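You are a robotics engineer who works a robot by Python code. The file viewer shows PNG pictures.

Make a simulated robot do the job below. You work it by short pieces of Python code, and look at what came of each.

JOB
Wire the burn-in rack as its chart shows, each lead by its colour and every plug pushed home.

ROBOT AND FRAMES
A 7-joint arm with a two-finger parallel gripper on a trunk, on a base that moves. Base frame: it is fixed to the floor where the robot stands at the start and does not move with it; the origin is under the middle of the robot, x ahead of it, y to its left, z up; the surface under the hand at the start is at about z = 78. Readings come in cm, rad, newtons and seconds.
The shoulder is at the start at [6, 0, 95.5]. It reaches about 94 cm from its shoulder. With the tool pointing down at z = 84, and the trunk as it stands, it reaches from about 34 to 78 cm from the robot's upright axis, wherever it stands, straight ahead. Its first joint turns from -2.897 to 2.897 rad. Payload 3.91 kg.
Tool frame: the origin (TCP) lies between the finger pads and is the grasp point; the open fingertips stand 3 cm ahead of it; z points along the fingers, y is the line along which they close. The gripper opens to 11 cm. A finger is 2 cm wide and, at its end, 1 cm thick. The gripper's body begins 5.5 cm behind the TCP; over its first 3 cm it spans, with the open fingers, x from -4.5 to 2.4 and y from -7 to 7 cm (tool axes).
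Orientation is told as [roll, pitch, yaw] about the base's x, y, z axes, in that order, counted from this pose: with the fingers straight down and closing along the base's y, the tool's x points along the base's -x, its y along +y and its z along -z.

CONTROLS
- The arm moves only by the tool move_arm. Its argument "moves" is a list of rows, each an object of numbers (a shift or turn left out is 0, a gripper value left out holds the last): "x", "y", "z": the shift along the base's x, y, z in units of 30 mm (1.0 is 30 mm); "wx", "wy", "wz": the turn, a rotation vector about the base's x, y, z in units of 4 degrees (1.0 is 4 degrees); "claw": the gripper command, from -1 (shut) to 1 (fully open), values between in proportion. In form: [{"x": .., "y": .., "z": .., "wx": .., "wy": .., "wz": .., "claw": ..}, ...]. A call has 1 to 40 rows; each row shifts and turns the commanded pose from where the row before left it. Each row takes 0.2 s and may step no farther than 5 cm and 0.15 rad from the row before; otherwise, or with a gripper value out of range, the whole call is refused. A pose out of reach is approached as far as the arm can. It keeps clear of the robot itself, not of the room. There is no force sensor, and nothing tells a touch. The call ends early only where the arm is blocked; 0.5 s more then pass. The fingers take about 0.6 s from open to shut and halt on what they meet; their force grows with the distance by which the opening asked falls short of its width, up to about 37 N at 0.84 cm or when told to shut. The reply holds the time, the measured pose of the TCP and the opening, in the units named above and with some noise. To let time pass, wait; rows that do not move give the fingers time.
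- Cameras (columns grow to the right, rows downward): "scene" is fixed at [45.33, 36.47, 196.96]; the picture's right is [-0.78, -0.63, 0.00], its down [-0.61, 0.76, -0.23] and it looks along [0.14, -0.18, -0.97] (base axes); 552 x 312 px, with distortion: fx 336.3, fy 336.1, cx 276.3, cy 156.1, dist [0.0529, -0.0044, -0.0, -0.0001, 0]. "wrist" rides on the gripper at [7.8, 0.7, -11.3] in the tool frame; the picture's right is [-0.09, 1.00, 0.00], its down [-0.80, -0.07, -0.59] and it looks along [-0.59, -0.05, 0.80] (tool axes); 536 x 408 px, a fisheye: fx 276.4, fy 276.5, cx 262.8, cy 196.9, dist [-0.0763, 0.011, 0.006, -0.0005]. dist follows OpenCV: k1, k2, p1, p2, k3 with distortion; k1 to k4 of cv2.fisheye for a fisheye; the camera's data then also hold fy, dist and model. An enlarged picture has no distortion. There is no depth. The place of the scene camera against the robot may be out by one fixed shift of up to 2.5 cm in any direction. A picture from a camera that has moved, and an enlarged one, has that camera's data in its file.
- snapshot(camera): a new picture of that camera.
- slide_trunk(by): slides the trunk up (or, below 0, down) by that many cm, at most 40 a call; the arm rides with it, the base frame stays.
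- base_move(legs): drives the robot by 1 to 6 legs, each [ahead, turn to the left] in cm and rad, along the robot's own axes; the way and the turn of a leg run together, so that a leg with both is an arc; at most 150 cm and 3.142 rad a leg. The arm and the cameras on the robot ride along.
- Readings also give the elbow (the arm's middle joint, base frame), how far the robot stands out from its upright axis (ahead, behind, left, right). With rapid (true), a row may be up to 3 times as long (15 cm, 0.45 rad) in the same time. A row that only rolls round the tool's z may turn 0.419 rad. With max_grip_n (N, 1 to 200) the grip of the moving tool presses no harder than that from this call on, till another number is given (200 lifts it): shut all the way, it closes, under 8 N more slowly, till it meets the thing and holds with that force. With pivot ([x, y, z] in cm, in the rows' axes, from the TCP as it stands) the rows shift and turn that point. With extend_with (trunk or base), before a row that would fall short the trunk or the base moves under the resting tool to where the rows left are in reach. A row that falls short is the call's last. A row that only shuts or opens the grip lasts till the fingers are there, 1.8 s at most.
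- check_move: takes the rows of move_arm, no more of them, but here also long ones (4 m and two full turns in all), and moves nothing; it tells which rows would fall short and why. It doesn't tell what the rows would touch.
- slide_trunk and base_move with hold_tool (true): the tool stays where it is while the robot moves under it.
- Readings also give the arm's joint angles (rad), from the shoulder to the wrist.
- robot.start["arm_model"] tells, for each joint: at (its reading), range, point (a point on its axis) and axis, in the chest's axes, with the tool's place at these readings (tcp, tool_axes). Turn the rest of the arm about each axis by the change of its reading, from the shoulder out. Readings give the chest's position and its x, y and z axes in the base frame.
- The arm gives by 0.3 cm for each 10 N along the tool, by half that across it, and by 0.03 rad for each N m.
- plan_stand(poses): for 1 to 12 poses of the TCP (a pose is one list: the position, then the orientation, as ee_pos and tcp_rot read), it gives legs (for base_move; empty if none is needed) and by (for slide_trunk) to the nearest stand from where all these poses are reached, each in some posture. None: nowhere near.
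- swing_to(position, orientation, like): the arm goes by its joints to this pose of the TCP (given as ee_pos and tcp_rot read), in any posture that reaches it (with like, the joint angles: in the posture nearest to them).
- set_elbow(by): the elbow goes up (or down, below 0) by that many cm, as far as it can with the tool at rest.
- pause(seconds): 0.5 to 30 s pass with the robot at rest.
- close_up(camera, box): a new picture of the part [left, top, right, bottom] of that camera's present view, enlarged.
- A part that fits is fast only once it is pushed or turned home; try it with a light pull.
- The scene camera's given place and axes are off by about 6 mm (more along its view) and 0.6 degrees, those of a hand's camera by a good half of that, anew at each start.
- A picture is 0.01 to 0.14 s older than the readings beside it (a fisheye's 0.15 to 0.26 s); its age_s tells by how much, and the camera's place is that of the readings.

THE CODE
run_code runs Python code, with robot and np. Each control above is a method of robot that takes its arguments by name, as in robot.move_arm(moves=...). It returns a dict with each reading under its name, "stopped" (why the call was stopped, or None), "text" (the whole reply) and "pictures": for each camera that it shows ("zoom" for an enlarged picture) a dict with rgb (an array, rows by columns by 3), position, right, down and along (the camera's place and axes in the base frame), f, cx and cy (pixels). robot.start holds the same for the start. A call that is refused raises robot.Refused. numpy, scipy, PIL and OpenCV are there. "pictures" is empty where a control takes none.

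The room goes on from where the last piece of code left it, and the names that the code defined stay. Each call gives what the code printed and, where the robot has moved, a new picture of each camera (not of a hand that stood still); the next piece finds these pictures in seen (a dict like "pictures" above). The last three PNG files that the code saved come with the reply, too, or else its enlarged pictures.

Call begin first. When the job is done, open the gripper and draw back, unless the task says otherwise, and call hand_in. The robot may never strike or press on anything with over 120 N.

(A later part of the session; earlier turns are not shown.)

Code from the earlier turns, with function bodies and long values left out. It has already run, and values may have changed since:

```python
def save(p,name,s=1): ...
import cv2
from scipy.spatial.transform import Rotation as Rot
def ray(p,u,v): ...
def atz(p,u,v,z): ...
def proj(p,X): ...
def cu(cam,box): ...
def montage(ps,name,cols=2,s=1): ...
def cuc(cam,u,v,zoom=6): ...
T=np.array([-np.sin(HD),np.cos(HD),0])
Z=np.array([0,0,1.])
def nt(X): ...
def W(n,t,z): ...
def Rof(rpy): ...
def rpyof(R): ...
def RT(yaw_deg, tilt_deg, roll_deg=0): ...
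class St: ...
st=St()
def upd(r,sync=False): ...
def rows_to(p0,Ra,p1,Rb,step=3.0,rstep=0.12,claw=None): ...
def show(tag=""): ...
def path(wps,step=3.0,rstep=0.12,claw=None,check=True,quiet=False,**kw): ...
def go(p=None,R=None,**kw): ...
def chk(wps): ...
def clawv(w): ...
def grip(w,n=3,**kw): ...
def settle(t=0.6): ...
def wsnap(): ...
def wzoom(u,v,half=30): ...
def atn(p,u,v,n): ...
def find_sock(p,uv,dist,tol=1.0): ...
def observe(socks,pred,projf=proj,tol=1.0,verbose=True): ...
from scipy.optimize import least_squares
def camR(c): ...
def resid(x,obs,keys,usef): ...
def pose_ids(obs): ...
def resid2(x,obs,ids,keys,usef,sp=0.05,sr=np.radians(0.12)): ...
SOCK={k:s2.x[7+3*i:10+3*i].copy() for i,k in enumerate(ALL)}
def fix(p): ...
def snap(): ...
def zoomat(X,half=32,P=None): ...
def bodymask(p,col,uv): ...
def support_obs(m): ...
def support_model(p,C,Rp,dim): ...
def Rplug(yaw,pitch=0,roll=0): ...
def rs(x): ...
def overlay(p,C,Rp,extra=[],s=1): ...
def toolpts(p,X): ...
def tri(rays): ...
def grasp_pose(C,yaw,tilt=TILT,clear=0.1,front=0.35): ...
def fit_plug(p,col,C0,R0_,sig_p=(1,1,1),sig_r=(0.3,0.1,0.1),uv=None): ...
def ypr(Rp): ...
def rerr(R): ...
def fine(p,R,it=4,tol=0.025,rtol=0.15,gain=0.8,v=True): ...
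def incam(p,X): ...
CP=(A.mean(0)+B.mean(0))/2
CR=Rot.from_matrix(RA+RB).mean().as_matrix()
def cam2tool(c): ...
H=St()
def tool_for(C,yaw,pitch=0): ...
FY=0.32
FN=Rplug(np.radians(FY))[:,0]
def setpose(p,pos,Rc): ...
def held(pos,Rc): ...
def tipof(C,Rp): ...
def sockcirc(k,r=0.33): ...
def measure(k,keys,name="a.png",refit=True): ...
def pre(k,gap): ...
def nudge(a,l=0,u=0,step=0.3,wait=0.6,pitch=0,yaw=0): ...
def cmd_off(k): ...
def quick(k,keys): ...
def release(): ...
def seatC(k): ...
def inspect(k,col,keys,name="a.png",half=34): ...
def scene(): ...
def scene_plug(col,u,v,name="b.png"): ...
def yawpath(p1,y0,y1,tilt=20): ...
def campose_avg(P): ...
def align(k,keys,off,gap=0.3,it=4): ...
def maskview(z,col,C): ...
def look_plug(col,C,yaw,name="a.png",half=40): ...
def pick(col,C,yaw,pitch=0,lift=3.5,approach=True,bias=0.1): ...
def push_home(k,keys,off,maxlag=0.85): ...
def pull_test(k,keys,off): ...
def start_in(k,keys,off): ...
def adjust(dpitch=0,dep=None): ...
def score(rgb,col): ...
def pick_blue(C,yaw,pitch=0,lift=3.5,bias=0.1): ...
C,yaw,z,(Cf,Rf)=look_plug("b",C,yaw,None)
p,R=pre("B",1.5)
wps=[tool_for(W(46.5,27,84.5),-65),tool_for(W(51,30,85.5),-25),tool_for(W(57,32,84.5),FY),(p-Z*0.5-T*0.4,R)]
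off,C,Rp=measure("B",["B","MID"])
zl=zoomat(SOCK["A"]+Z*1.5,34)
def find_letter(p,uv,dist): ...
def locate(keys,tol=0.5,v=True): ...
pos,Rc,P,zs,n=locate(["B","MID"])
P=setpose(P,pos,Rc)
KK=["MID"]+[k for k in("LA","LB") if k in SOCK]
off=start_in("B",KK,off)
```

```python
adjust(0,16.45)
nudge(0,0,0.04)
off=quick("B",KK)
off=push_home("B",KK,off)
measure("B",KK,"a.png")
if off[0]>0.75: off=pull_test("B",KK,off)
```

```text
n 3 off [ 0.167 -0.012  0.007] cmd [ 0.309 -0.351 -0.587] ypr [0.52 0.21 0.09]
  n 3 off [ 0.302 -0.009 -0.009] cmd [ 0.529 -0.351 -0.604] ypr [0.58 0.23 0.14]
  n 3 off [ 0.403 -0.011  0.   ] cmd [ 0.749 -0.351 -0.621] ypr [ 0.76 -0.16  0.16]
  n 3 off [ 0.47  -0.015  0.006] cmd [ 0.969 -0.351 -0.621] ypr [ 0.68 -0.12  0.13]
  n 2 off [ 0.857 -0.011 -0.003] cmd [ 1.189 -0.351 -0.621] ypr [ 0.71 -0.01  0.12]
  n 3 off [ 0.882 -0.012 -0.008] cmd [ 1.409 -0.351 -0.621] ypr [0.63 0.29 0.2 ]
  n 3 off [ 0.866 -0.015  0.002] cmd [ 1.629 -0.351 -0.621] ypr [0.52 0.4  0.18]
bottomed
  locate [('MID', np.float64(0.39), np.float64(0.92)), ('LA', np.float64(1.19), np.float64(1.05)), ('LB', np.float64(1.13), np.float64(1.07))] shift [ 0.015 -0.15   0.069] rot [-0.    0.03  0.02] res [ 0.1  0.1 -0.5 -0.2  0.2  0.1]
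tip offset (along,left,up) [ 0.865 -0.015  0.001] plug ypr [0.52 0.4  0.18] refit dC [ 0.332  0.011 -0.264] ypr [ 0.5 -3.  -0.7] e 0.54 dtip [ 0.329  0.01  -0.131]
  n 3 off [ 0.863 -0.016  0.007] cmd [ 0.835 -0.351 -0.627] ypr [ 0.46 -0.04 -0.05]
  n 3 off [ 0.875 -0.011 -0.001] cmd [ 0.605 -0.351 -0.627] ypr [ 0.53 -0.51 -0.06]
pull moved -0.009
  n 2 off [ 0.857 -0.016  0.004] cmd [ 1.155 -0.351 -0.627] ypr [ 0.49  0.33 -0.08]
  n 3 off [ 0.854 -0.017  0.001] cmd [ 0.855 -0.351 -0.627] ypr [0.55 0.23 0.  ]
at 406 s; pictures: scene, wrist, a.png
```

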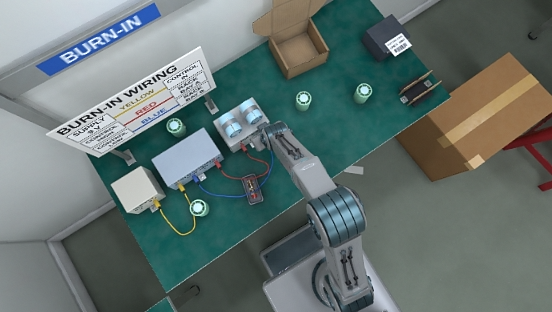

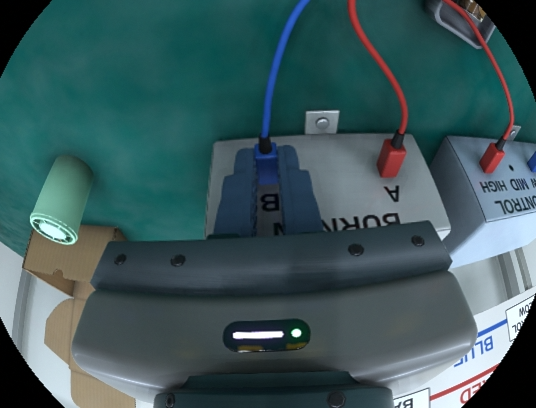

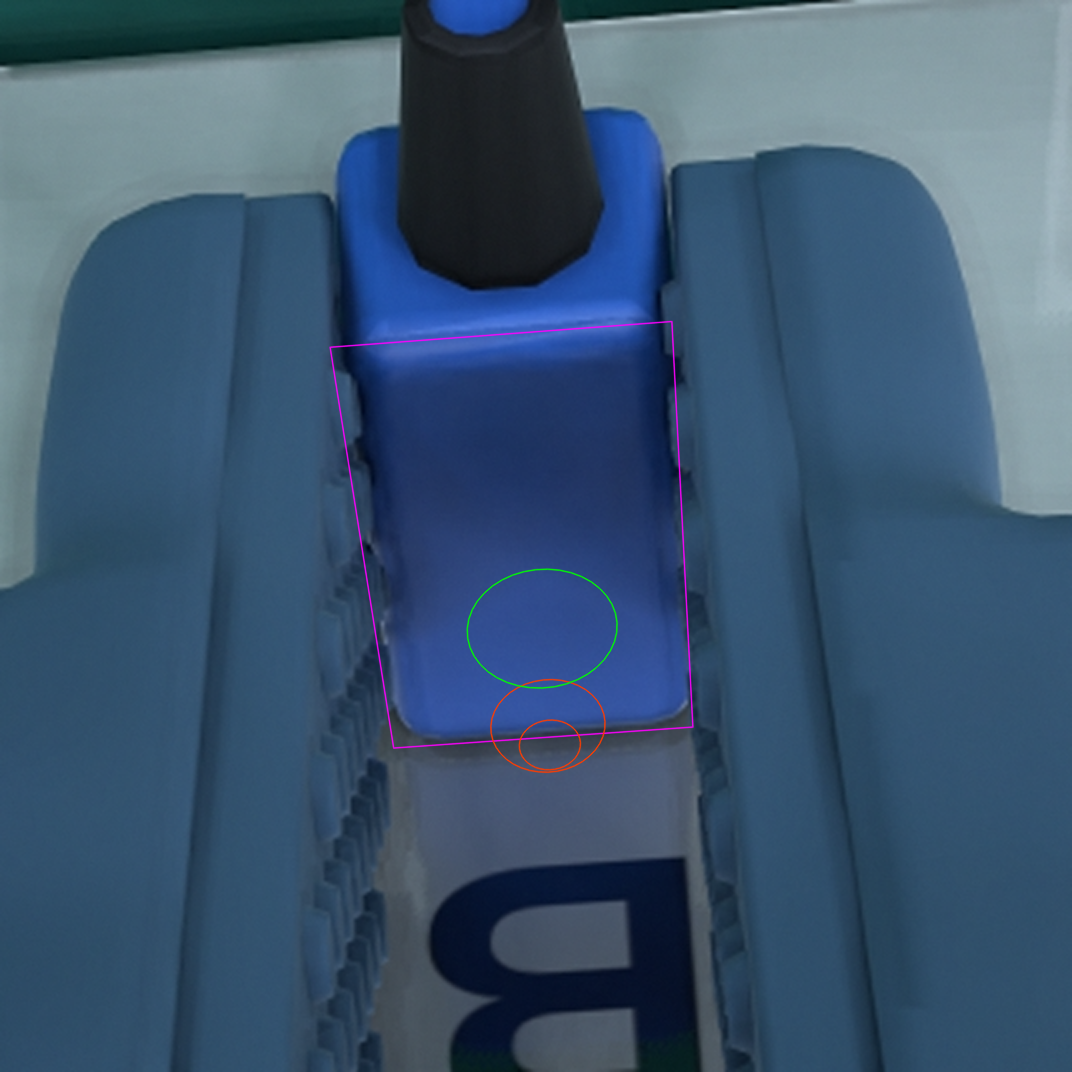

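```python
release()
path([(W(60,37,102),RT(0,10))],step=2.5)
ims=[]
for t,ks in [(37,["B","A"]),(56,["HIGH","LOW"]),(68,["IN","V9"])]:
    chk([(W(69,t,101),RT(0,0))])
    go(W(69,t,101),RT(0,0),step=2.5); settle(0.8)
    for k in ks:
        z=zoomat(seatC(k)+FN*0.6,24); ims.append(overlay(z,seatC(k),Rplug(np.radians(FY)))[::-1,::-1] if 0 else z["rgb"][::-1,::-1])
montage(ims[::-1],"a.png",3)
```

```text
grip t 407.1 ntz [62.693 33.472 84.75 ] err [0.163 0.534 0.636] roll/tilt/yaw [-0.2 19.5  0.5] rerr [0.02 0.3  0.15] w 2.79 q [ 0.1   0.46  0.02  1.96  0.11  0.38 -0.25] 
 t 409.5 ntz [60.911 33.555 92.73 ] err [-0.119  0.625  0.616] roll/tilt/yaw [-0.2 19.5  0.5] rerr [0.02 0.3  0.15] w 2.79 q [ 0.1   0.3   0.    1.94  0.09  0.57 -0.23] 
 t 411.4 ntz [ 59.898  37.449 102.47 ] err [-0.102  0.449  0.47 ] roll/tilt/yaw [-0.1 10.1  0.1] rerr [-0.08 -0.06  0.09] w 2.79 q [ 0.    0.23  0.    1.7   0.01  1.03 -0.07] 
every row is in reach
 t 412.6 ntz [ 68.965  37.617 101.62 ] err [-0.035  0.617  0.62 ] roll/tilt/yaw [ 0.  -0.   0.2] rerr [0.   0.   0.21] w 2.79 q [-0.01  0.58  0.    1.19 -0.    1.37 -0.04] 
every row is in reach
 t 415.4 ntz [ 68.853  56.353 101.53 ] err [-0.147  0.353  0.53 ] roll/tilt/yaw [-0.1  0.1  0.1] rerr [-0.14 -0.08  0.1 ] w 2.79 q [-0.3   0.65  0.04  1.08 -0.03  1.42  0.28] 
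every row is in reach
 t 417.6 ntz [ 68.81   68.533 101.71 ] err [-0.19   0.533  0.71 ] roll/tilt/yaw [-0.1  0.1  0.2] rerr [-0.14 -0.08  0.21] w 2.79 q [-0.49  0.82  0.05  0.77 -0.04  1.56  0.46]
at 418 s; pictures: scene, wrist, a.png
```

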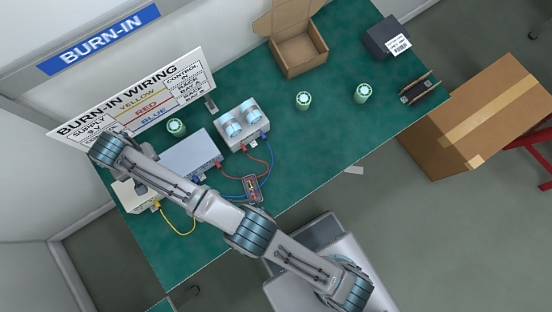

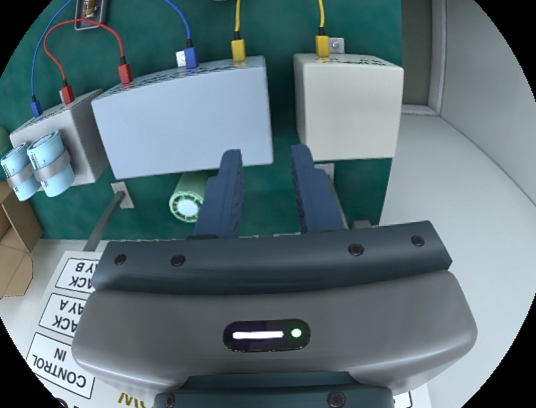

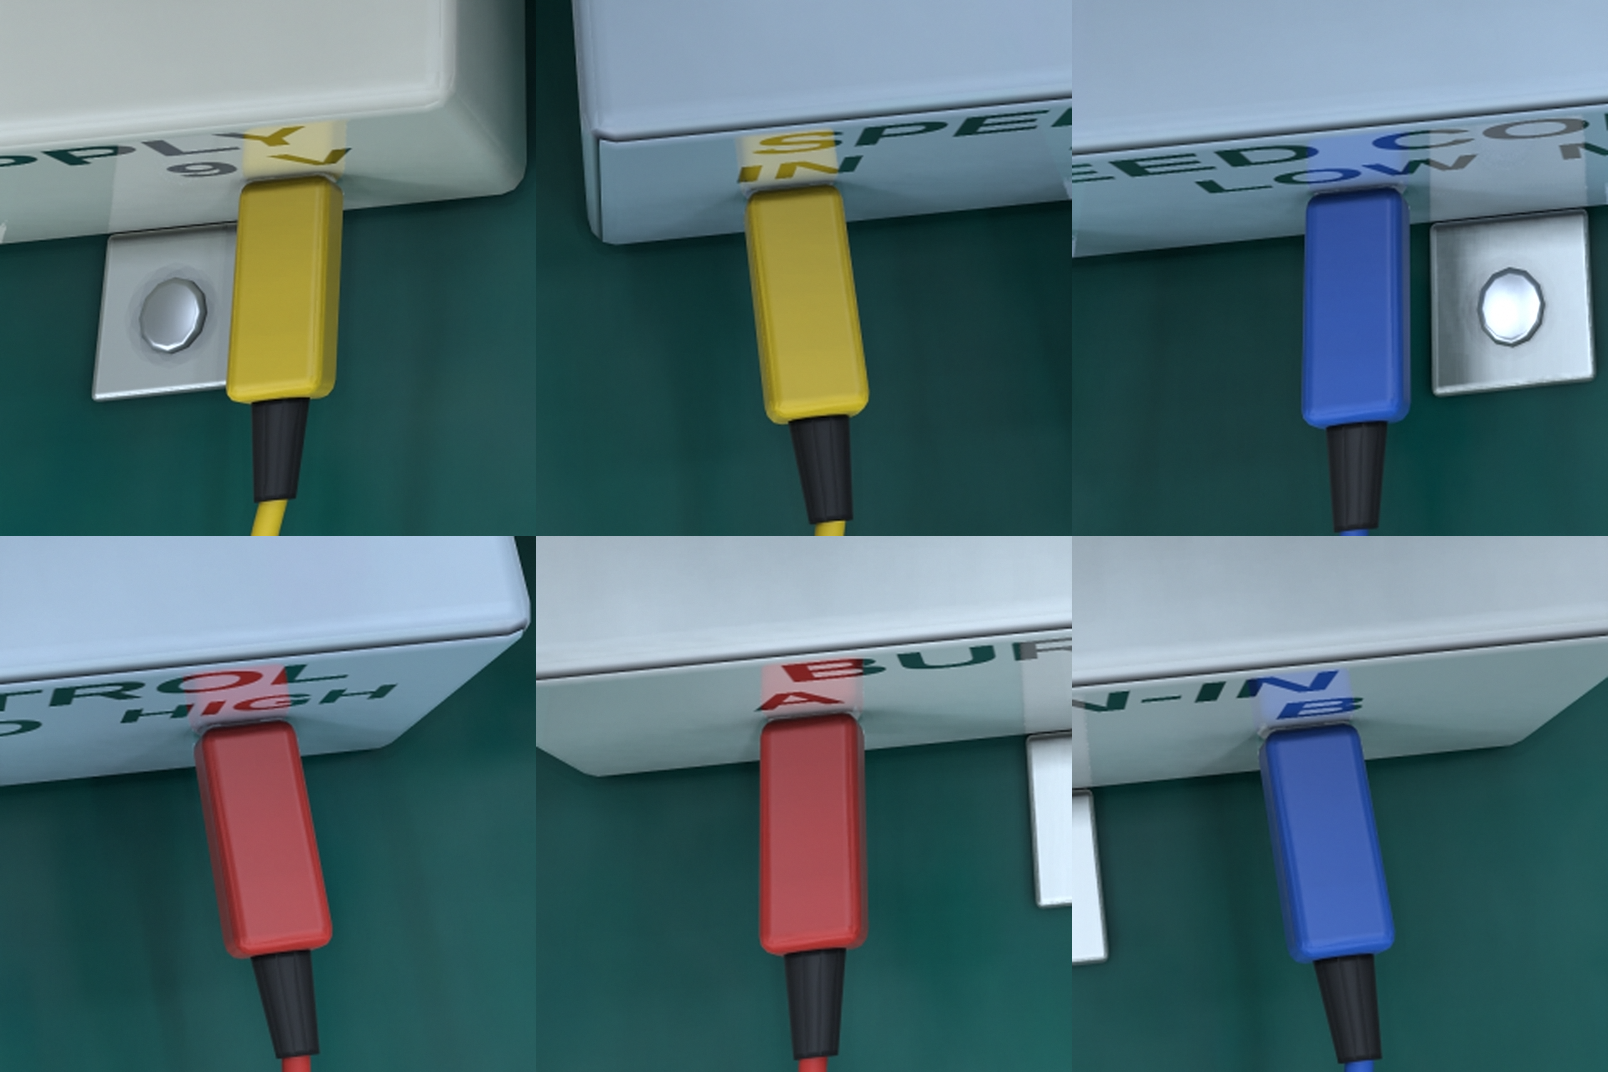

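```python
path([(W(58,60,108),RT(0,10)),(W(46,50,116),RT(0,40))],step=3,claw=1); settle(0.8)
zc=cu("wrist",[200,150,440,290]); 
zc=zoomat(W(88,60,100),95)
path([(W(42,22,119),RT(0,0))],step=3); settle(2)
S=scene(); S0=robot.start["pictures"]["scene"]
montage([S0["rgb"][10:260,100:450],S["rgb"][10:260,100:450]],"a.png",2,2)
save(cu("scene",[120,100,300,245]),"b.png",2)
save({"rgb":zc["rgb"][::-1,::-1].copy()},"c.png",1.5)
```

```text
t 421.7 ntz [ 45.64  50.26 116.61] err [-0.36  0.26  0.61] roll/tilt/yaw [-0.2 39.8  0.3] rerr [-0.1   0.28  0.18] w 10.97 q [-0.44 -0.38  0.04  2.05 -0.34  0.85  0.55] 
 t 425.5 ntz [ 41.889  22.375 119.45 ] err [-0.111  0.375  0.45 ] roll/tilt/yaw [-0.2 -0.1  0.1] rerr [-0.19  0.18  0.1 ] w 10.97 q [-0.37 -0.07 -0.76  1.55 -0.05  1.65 -0.45]
at 428 s; pictures: scene, wrist, a.png, b.png, c.png
```

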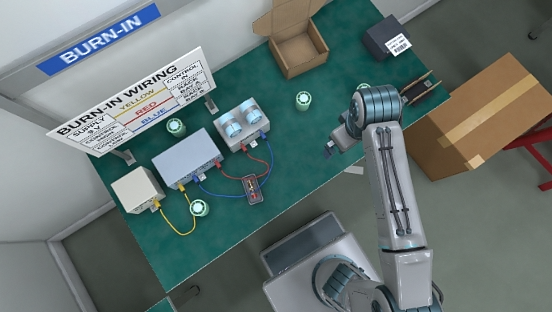

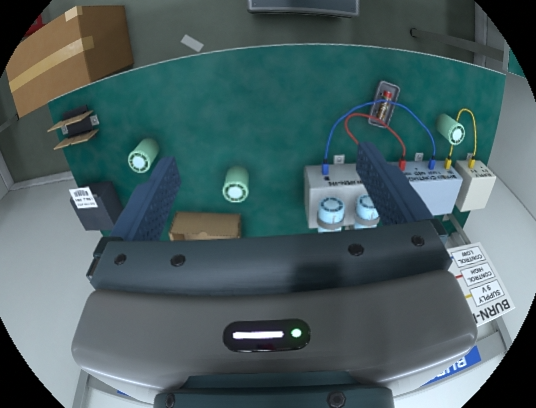

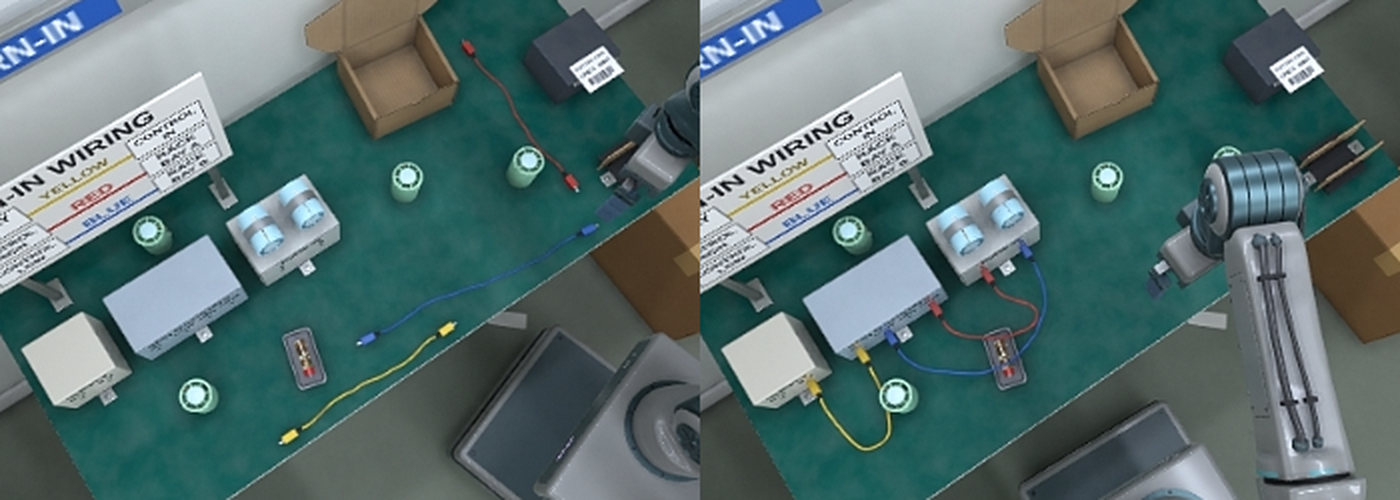

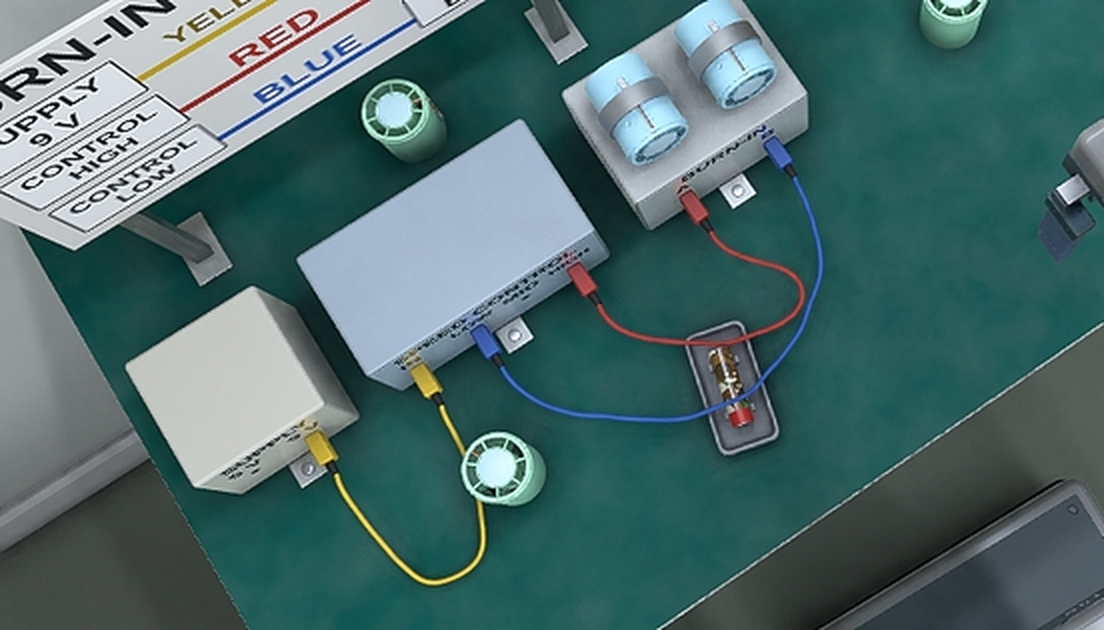

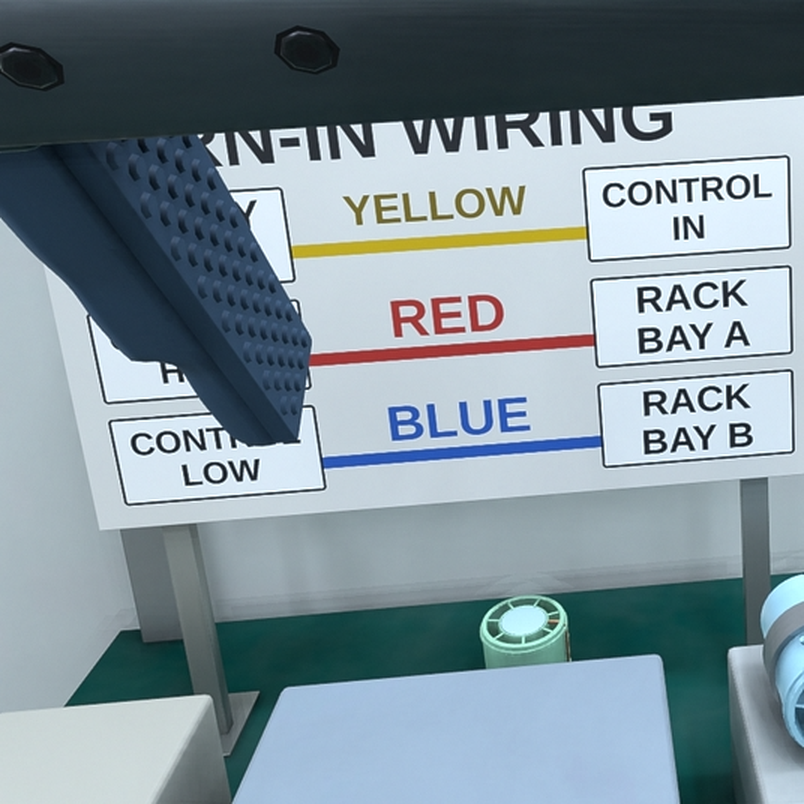

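Request:
hand_in()

```text
Handed in.
```

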